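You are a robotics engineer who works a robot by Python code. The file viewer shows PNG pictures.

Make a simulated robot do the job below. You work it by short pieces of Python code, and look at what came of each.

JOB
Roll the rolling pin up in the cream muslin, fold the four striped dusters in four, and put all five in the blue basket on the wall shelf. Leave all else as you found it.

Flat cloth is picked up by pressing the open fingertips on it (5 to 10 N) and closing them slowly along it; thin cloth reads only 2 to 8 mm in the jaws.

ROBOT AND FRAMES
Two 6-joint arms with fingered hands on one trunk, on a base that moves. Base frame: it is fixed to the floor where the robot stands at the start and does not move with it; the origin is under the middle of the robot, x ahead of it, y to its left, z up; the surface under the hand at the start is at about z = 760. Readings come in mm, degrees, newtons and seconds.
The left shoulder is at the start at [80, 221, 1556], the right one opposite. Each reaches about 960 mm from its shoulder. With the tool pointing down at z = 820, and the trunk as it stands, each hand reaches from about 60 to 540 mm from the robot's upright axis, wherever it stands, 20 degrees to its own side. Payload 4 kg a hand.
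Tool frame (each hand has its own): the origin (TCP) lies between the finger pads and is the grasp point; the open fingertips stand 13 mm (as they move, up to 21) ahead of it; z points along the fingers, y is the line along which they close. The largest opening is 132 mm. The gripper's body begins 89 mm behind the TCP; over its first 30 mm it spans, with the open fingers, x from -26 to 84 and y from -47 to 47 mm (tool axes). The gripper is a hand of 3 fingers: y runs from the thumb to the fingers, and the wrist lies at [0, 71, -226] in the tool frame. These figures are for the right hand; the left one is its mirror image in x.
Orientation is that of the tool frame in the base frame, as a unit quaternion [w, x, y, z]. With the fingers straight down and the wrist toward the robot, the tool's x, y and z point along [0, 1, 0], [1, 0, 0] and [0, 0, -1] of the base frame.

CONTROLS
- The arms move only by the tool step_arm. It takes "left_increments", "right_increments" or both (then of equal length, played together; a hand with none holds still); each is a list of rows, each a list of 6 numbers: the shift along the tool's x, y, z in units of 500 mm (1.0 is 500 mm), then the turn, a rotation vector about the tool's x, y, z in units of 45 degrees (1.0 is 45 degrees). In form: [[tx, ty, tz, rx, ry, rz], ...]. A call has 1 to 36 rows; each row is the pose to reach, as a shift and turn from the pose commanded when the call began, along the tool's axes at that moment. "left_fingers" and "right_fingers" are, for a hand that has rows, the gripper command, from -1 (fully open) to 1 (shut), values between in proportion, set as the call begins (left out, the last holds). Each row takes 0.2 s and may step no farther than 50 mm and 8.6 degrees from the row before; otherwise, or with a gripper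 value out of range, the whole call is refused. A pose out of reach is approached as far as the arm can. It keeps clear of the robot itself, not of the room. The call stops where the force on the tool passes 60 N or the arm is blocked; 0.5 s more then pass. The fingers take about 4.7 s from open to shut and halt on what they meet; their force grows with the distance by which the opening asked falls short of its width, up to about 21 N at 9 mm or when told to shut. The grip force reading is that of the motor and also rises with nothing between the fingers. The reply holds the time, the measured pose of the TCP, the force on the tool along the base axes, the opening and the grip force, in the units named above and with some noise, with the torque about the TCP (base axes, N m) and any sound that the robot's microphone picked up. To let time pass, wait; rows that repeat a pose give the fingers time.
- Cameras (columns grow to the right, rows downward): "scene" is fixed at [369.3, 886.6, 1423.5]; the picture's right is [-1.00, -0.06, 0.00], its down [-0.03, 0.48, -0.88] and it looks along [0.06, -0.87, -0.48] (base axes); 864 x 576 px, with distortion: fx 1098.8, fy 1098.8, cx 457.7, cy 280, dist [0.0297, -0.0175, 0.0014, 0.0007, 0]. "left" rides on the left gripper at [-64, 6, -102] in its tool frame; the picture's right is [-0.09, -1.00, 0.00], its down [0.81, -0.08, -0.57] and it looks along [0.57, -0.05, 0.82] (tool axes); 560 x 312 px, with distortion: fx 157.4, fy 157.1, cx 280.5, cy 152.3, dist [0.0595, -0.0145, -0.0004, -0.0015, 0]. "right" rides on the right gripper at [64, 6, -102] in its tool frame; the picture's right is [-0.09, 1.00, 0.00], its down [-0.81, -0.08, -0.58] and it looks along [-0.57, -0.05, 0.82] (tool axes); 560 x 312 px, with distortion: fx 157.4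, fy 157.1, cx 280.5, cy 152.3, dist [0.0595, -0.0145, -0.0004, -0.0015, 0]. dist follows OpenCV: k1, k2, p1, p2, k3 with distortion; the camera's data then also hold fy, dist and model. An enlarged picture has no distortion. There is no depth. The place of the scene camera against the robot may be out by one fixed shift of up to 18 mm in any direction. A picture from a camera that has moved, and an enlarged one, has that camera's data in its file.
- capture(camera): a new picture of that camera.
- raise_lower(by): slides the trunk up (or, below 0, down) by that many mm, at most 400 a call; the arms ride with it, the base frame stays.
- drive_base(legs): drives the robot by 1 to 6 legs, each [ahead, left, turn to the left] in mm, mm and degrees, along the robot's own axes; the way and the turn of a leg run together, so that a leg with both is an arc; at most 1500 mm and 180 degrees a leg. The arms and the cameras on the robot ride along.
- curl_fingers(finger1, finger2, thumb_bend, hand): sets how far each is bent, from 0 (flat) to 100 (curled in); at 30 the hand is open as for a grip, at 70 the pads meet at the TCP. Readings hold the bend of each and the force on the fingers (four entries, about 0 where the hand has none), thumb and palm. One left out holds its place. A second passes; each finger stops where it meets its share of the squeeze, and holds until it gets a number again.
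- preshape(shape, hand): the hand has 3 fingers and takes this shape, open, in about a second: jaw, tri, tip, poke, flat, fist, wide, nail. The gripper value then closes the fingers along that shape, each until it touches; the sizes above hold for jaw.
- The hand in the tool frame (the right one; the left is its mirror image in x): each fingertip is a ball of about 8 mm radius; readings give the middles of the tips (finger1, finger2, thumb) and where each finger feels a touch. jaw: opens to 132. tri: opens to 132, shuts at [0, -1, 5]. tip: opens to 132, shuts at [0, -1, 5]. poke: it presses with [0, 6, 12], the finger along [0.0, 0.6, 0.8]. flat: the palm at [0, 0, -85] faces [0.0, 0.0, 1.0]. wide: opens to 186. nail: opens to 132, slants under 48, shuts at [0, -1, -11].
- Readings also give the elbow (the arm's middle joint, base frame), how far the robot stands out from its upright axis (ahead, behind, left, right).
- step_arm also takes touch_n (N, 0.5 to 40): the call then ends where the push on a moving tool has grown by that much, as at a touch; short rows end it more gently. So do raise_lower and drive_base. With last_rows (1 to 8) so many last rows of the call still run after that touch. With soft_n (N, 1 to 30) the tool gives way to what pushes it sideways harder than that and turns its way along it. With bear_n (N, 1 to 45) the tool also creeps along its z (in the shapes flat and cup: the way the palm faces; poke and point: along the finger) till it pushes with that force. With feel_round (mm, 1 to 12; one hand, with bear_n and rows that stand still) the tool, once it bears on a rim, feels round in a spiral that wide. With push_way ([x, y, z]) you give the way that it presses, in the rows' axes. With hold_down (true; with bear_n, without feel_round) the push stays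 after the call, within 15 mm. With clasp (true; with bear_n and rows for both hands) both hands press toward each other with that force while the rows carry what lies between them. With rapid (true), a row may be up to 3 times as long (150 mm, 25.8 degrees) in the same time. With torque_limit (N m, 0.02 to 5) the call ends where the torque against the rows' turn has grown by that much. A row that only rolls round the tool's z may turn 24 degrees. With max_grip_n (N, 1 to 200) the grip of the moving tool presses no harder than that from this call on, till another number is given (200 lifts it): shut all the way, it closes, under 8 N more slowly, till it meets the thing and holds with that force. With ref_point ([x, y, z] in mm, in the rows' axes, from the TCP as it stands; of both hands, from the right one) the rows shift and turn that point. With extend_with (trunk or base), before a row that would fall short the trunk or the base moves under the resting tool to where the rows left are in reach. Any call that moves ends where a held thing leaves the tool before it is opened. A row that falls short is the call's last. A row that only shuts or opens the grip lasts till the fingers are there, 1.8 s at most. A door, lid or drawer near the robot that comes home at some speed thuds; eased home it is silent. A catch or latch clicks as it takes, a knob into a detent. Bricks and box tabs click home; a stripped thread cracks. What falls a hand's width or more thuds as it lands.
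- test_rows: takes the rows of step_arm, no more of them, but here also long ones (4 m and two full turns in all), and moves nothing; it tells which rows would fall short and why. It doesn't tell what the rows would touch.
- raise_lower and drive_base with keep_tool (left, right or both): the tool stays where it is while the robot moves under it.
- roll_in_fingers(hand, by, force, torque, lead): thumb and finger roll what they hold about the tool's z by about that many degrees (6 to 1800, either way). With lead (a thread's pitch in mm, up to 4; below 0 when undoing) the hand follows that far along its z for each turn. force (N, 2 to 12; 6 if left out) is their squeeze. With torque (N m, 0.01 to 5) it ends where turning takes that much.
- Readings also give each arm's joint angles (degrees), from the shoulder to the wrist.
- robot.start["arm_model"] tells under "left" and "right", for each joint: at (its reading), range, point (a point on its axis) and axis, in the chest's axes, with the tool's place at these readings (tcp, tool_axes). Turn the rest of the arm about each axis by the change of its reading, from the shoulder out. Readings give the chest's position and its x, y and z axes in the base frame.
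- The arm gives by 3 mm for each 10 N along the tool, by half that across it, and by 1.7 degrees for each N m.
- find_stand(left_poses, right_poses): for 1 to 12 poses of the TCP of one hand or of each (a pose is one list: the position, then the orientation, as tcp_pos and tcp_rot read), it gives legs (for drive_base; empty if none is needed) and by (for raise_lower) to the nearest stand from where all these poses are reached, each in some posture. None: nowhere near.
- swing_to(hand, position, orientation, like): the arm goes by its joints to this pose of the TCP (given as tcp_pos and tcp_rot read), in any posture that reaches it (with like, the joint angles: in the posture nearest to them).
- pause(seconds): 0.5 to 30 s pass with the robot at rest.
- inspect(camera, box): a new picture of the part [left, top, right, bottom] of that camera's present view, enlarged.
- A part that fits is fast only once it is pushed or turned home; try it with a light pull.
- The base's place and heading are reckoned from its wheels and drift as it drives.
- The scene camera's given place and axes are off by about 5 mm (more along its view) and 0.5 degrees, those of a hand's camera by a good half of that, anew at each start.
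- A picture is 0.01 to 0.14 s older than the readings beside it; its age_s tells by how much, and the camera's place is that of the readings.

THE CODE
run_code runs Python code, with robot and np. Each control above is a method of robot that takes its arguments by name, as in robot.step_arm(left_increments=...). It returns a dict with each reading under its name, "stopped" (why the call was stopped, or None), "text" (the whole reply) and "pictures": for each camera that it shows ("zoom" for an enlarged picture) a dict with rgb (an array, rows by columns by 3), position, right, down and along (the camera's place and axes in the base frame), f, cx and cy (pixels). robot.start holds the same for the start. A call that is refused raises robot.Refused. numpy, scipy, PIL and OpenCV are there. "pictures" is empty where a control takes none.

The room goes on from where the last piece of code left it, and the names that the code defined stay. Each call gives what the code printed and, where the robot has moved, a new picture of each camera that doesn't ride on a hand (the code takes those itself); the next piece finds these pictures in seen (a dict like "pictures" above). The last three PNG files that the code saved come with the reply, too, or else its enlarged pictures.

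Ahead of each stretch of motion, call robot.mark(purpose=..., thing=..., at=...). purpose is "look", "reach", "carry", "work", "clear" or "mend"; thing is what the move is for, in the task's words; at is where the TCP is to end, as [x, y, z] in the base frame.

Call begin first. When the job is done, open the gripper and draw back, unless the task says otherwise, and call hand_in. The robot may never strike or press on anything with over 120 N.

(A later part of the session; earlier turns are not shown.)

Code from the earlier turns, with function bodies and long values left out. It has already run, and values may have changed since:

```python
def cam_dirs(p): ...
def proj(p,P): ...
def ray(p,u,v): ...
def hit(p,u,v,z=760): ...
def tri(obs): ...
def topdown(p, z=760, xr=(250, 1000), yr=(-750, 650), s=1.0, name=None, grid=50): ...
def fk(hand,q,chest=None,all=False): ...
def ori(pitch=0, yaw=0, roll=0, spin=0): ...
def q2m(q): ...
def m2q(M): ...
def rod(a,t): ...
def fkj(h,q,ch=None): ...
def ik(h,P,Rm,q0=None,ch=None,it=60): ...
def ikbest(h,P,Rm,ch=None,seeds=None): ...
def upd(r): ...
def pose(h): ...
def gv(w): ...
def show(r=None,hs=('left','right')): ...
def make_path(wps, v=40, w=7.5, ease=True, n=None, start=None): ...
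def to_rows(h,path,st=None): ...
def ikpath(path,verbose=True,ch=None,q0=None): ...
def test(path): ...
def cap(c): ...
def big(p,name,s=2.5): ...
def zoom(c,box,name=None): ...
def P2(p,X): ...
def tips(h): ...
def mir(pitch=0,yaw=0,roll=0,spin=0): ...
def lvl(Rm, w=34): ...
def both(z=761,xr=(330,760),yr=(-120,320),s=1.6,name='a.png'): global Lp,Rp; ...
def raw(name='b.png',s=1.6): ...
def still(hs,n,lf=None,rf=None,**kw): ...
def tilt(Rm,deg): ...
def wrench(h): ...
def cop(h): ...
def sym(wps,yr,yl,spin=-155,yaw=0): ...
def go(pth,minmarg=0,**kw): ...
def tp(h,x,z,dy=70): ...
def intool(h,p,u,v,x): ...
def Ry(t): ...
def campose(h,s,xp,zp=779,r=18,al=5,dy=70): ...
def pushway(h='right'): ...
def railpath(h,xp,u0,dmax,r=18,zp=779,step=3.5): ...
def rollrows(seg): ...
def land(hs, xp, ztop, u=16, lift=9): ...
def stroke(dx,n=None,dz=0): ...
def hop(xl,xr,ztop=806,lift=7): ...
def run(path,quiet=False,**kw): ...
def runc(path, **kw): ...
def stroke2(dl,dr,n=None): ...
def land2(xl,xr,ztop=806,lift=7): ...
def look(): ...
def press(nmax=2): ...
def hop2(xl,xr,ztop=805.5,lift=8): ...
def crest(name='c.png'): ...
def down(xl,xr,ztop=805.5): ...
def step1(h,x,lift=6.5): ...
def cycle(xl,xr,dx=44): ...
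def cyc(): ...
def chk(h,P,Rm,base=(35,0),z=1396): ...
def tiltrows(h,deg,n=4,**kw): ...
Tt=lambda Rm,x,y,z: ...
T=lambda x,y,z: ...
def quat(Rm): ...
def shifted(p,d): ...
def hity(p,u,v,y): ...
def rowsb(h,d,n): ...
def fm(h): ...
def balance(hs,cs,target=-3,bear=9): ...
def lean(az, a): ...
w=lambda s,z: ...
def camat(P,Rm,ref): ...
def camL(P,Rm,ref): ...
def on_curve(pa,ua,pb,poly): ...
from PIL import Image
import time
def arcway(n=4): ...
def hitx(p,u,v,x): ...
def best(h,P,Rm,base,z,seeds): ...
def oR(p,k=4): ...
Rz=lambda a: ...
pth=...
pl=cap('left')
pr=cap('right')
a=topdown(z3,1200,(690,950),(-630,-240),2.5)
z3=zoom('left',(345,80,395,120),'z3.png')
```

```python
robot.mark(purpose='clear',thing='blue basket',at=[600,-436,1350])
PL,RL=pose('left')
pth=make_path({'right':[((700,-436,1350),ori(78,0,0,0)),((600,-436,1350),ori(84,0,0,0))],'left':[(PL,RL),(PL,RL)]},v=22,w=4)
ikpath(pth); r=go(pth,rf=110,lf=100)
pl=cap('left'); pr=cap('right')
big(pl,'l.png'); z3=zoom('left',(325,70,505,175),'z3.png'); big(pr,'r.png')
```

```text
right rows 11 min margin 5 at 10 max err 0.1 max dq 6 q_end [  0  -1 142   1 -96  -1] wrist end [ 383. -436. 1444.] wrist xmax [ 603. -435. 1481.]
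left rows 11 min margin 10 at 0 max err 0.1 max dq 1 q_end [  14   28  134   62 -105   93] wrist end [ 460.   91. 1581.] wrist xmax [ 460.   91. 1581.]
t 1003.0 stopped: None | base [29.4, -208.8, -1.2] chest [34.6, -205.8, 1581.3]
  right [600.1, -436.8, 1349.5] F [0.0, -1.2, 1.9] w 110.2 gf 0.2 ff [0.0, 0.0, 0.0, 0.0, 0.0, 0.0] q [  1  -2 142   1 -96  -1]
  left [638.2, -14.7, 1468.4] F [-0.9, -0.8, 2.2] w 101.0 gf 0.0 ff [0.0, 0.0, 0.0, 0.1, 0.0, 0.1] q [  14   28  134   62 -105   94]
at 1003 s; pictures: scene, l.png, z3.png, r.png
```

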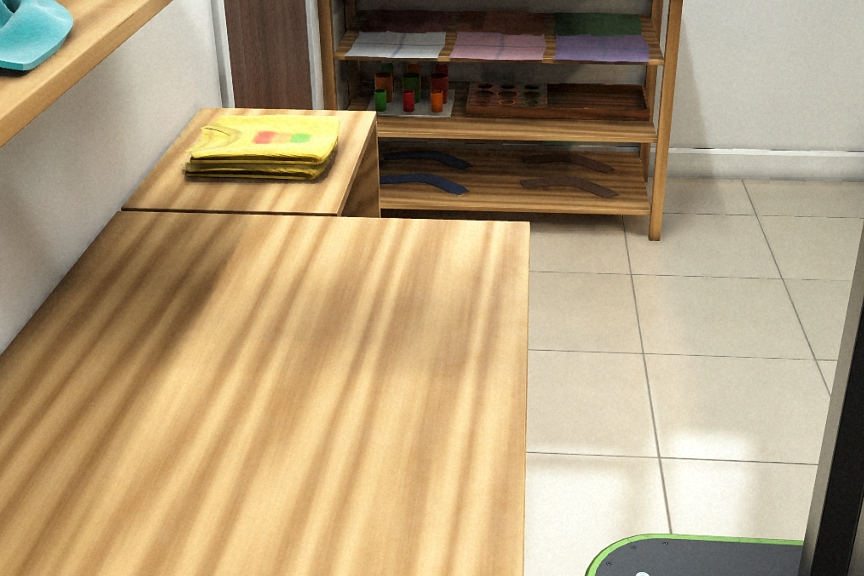

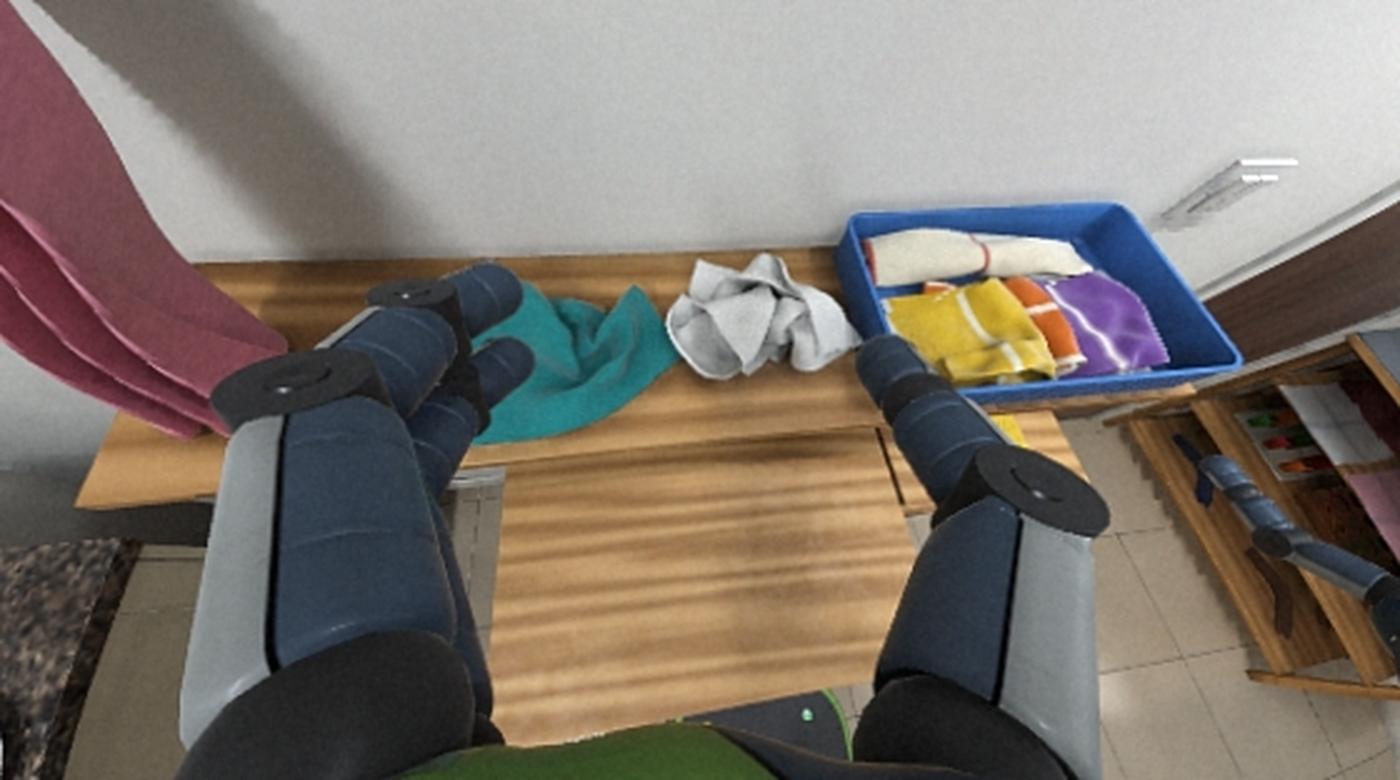

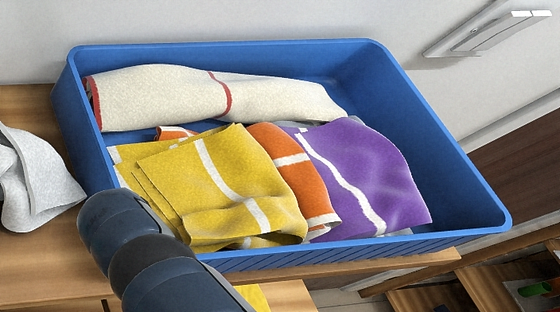

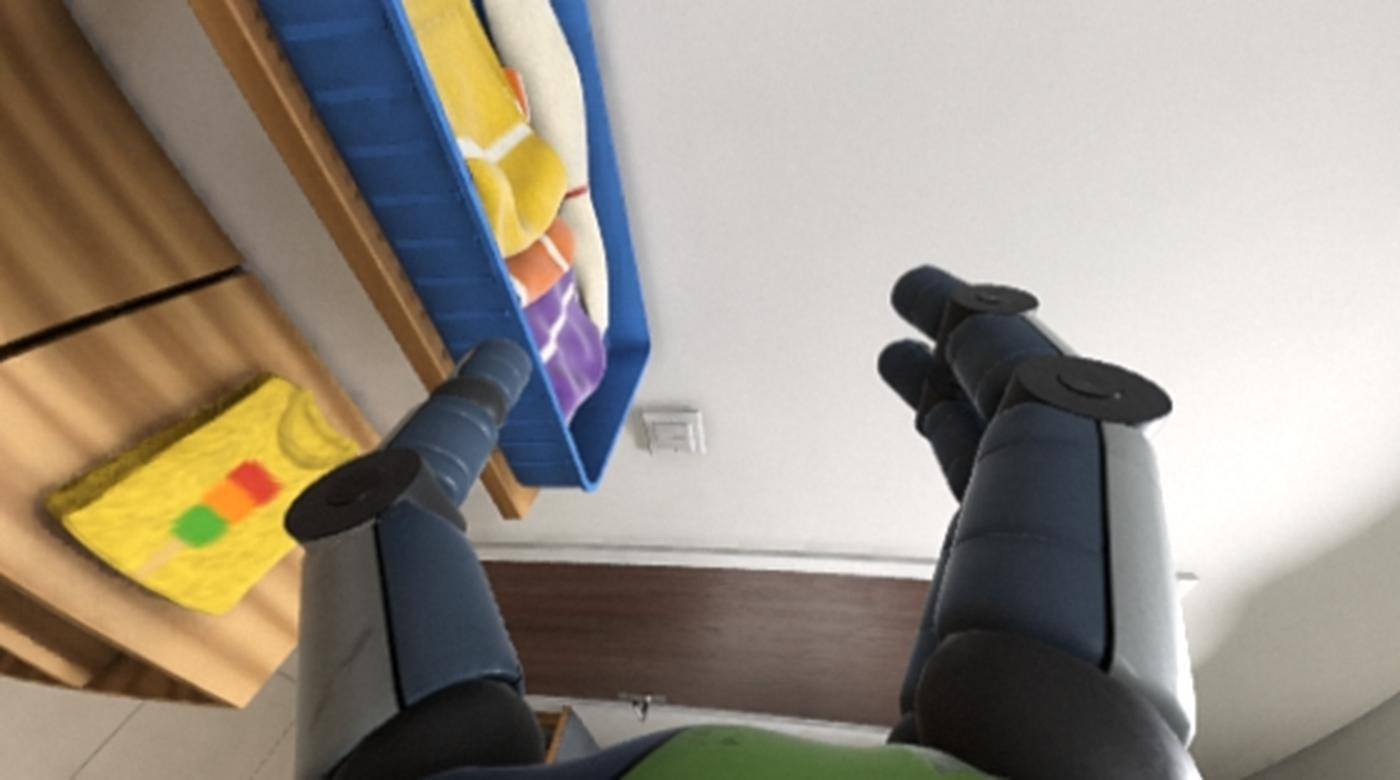

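```python
time.sleep(1.5)
z5=zoom('left',(325,70,505,175),'z3.png')
print('change in basket view',np.abs(z5['rgb'].astype(float)-z3['rgb']).mean())
s0=robot.start['pictures']['scene']['rgb']; s1=cap('scene')['rgb']
Image.fromarray(np.hstack([s0,s1])).save('cmp.png')
```

```text
change in basket view 9.501434676434677
at 1003 s; pictures: z3.png, cmp.png
```

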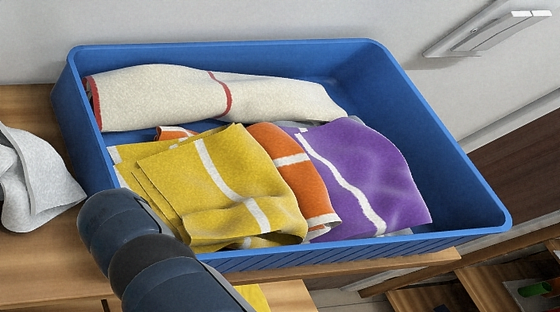

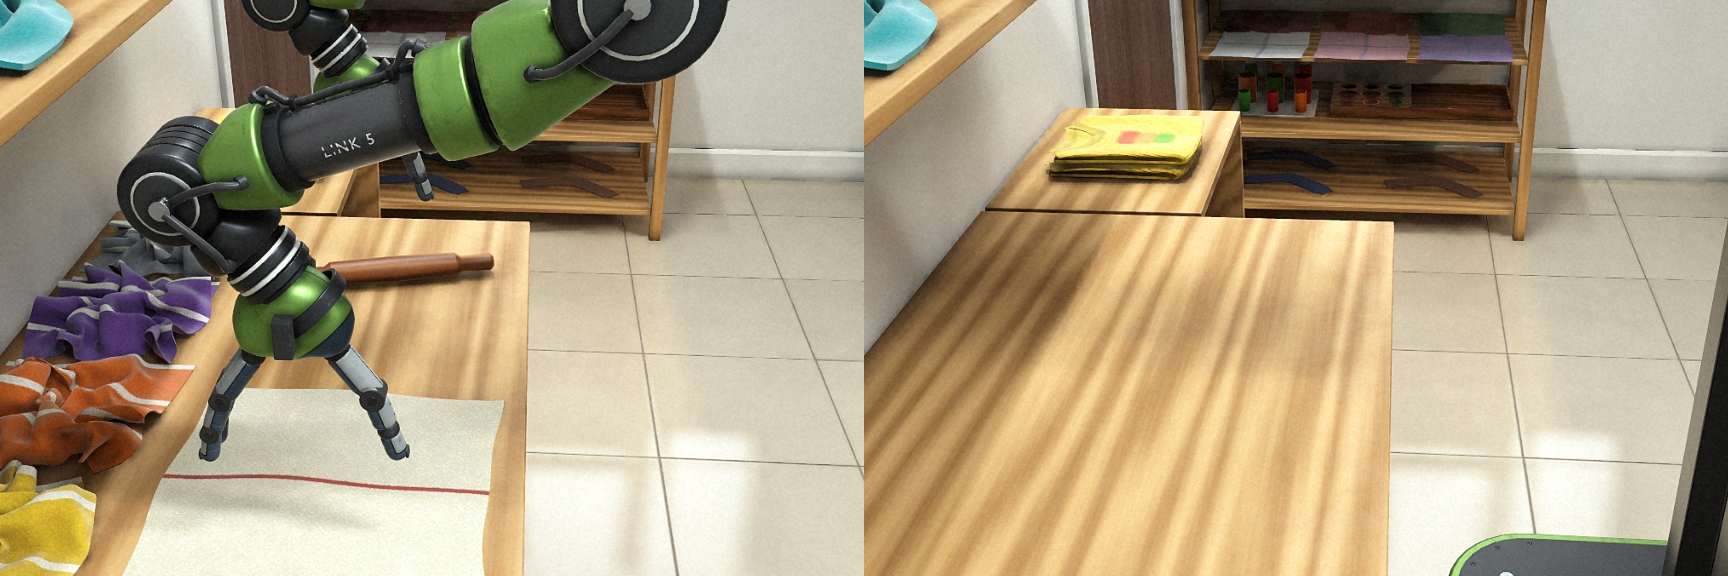

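Request:
hand_in()

```text
Handed in.
```

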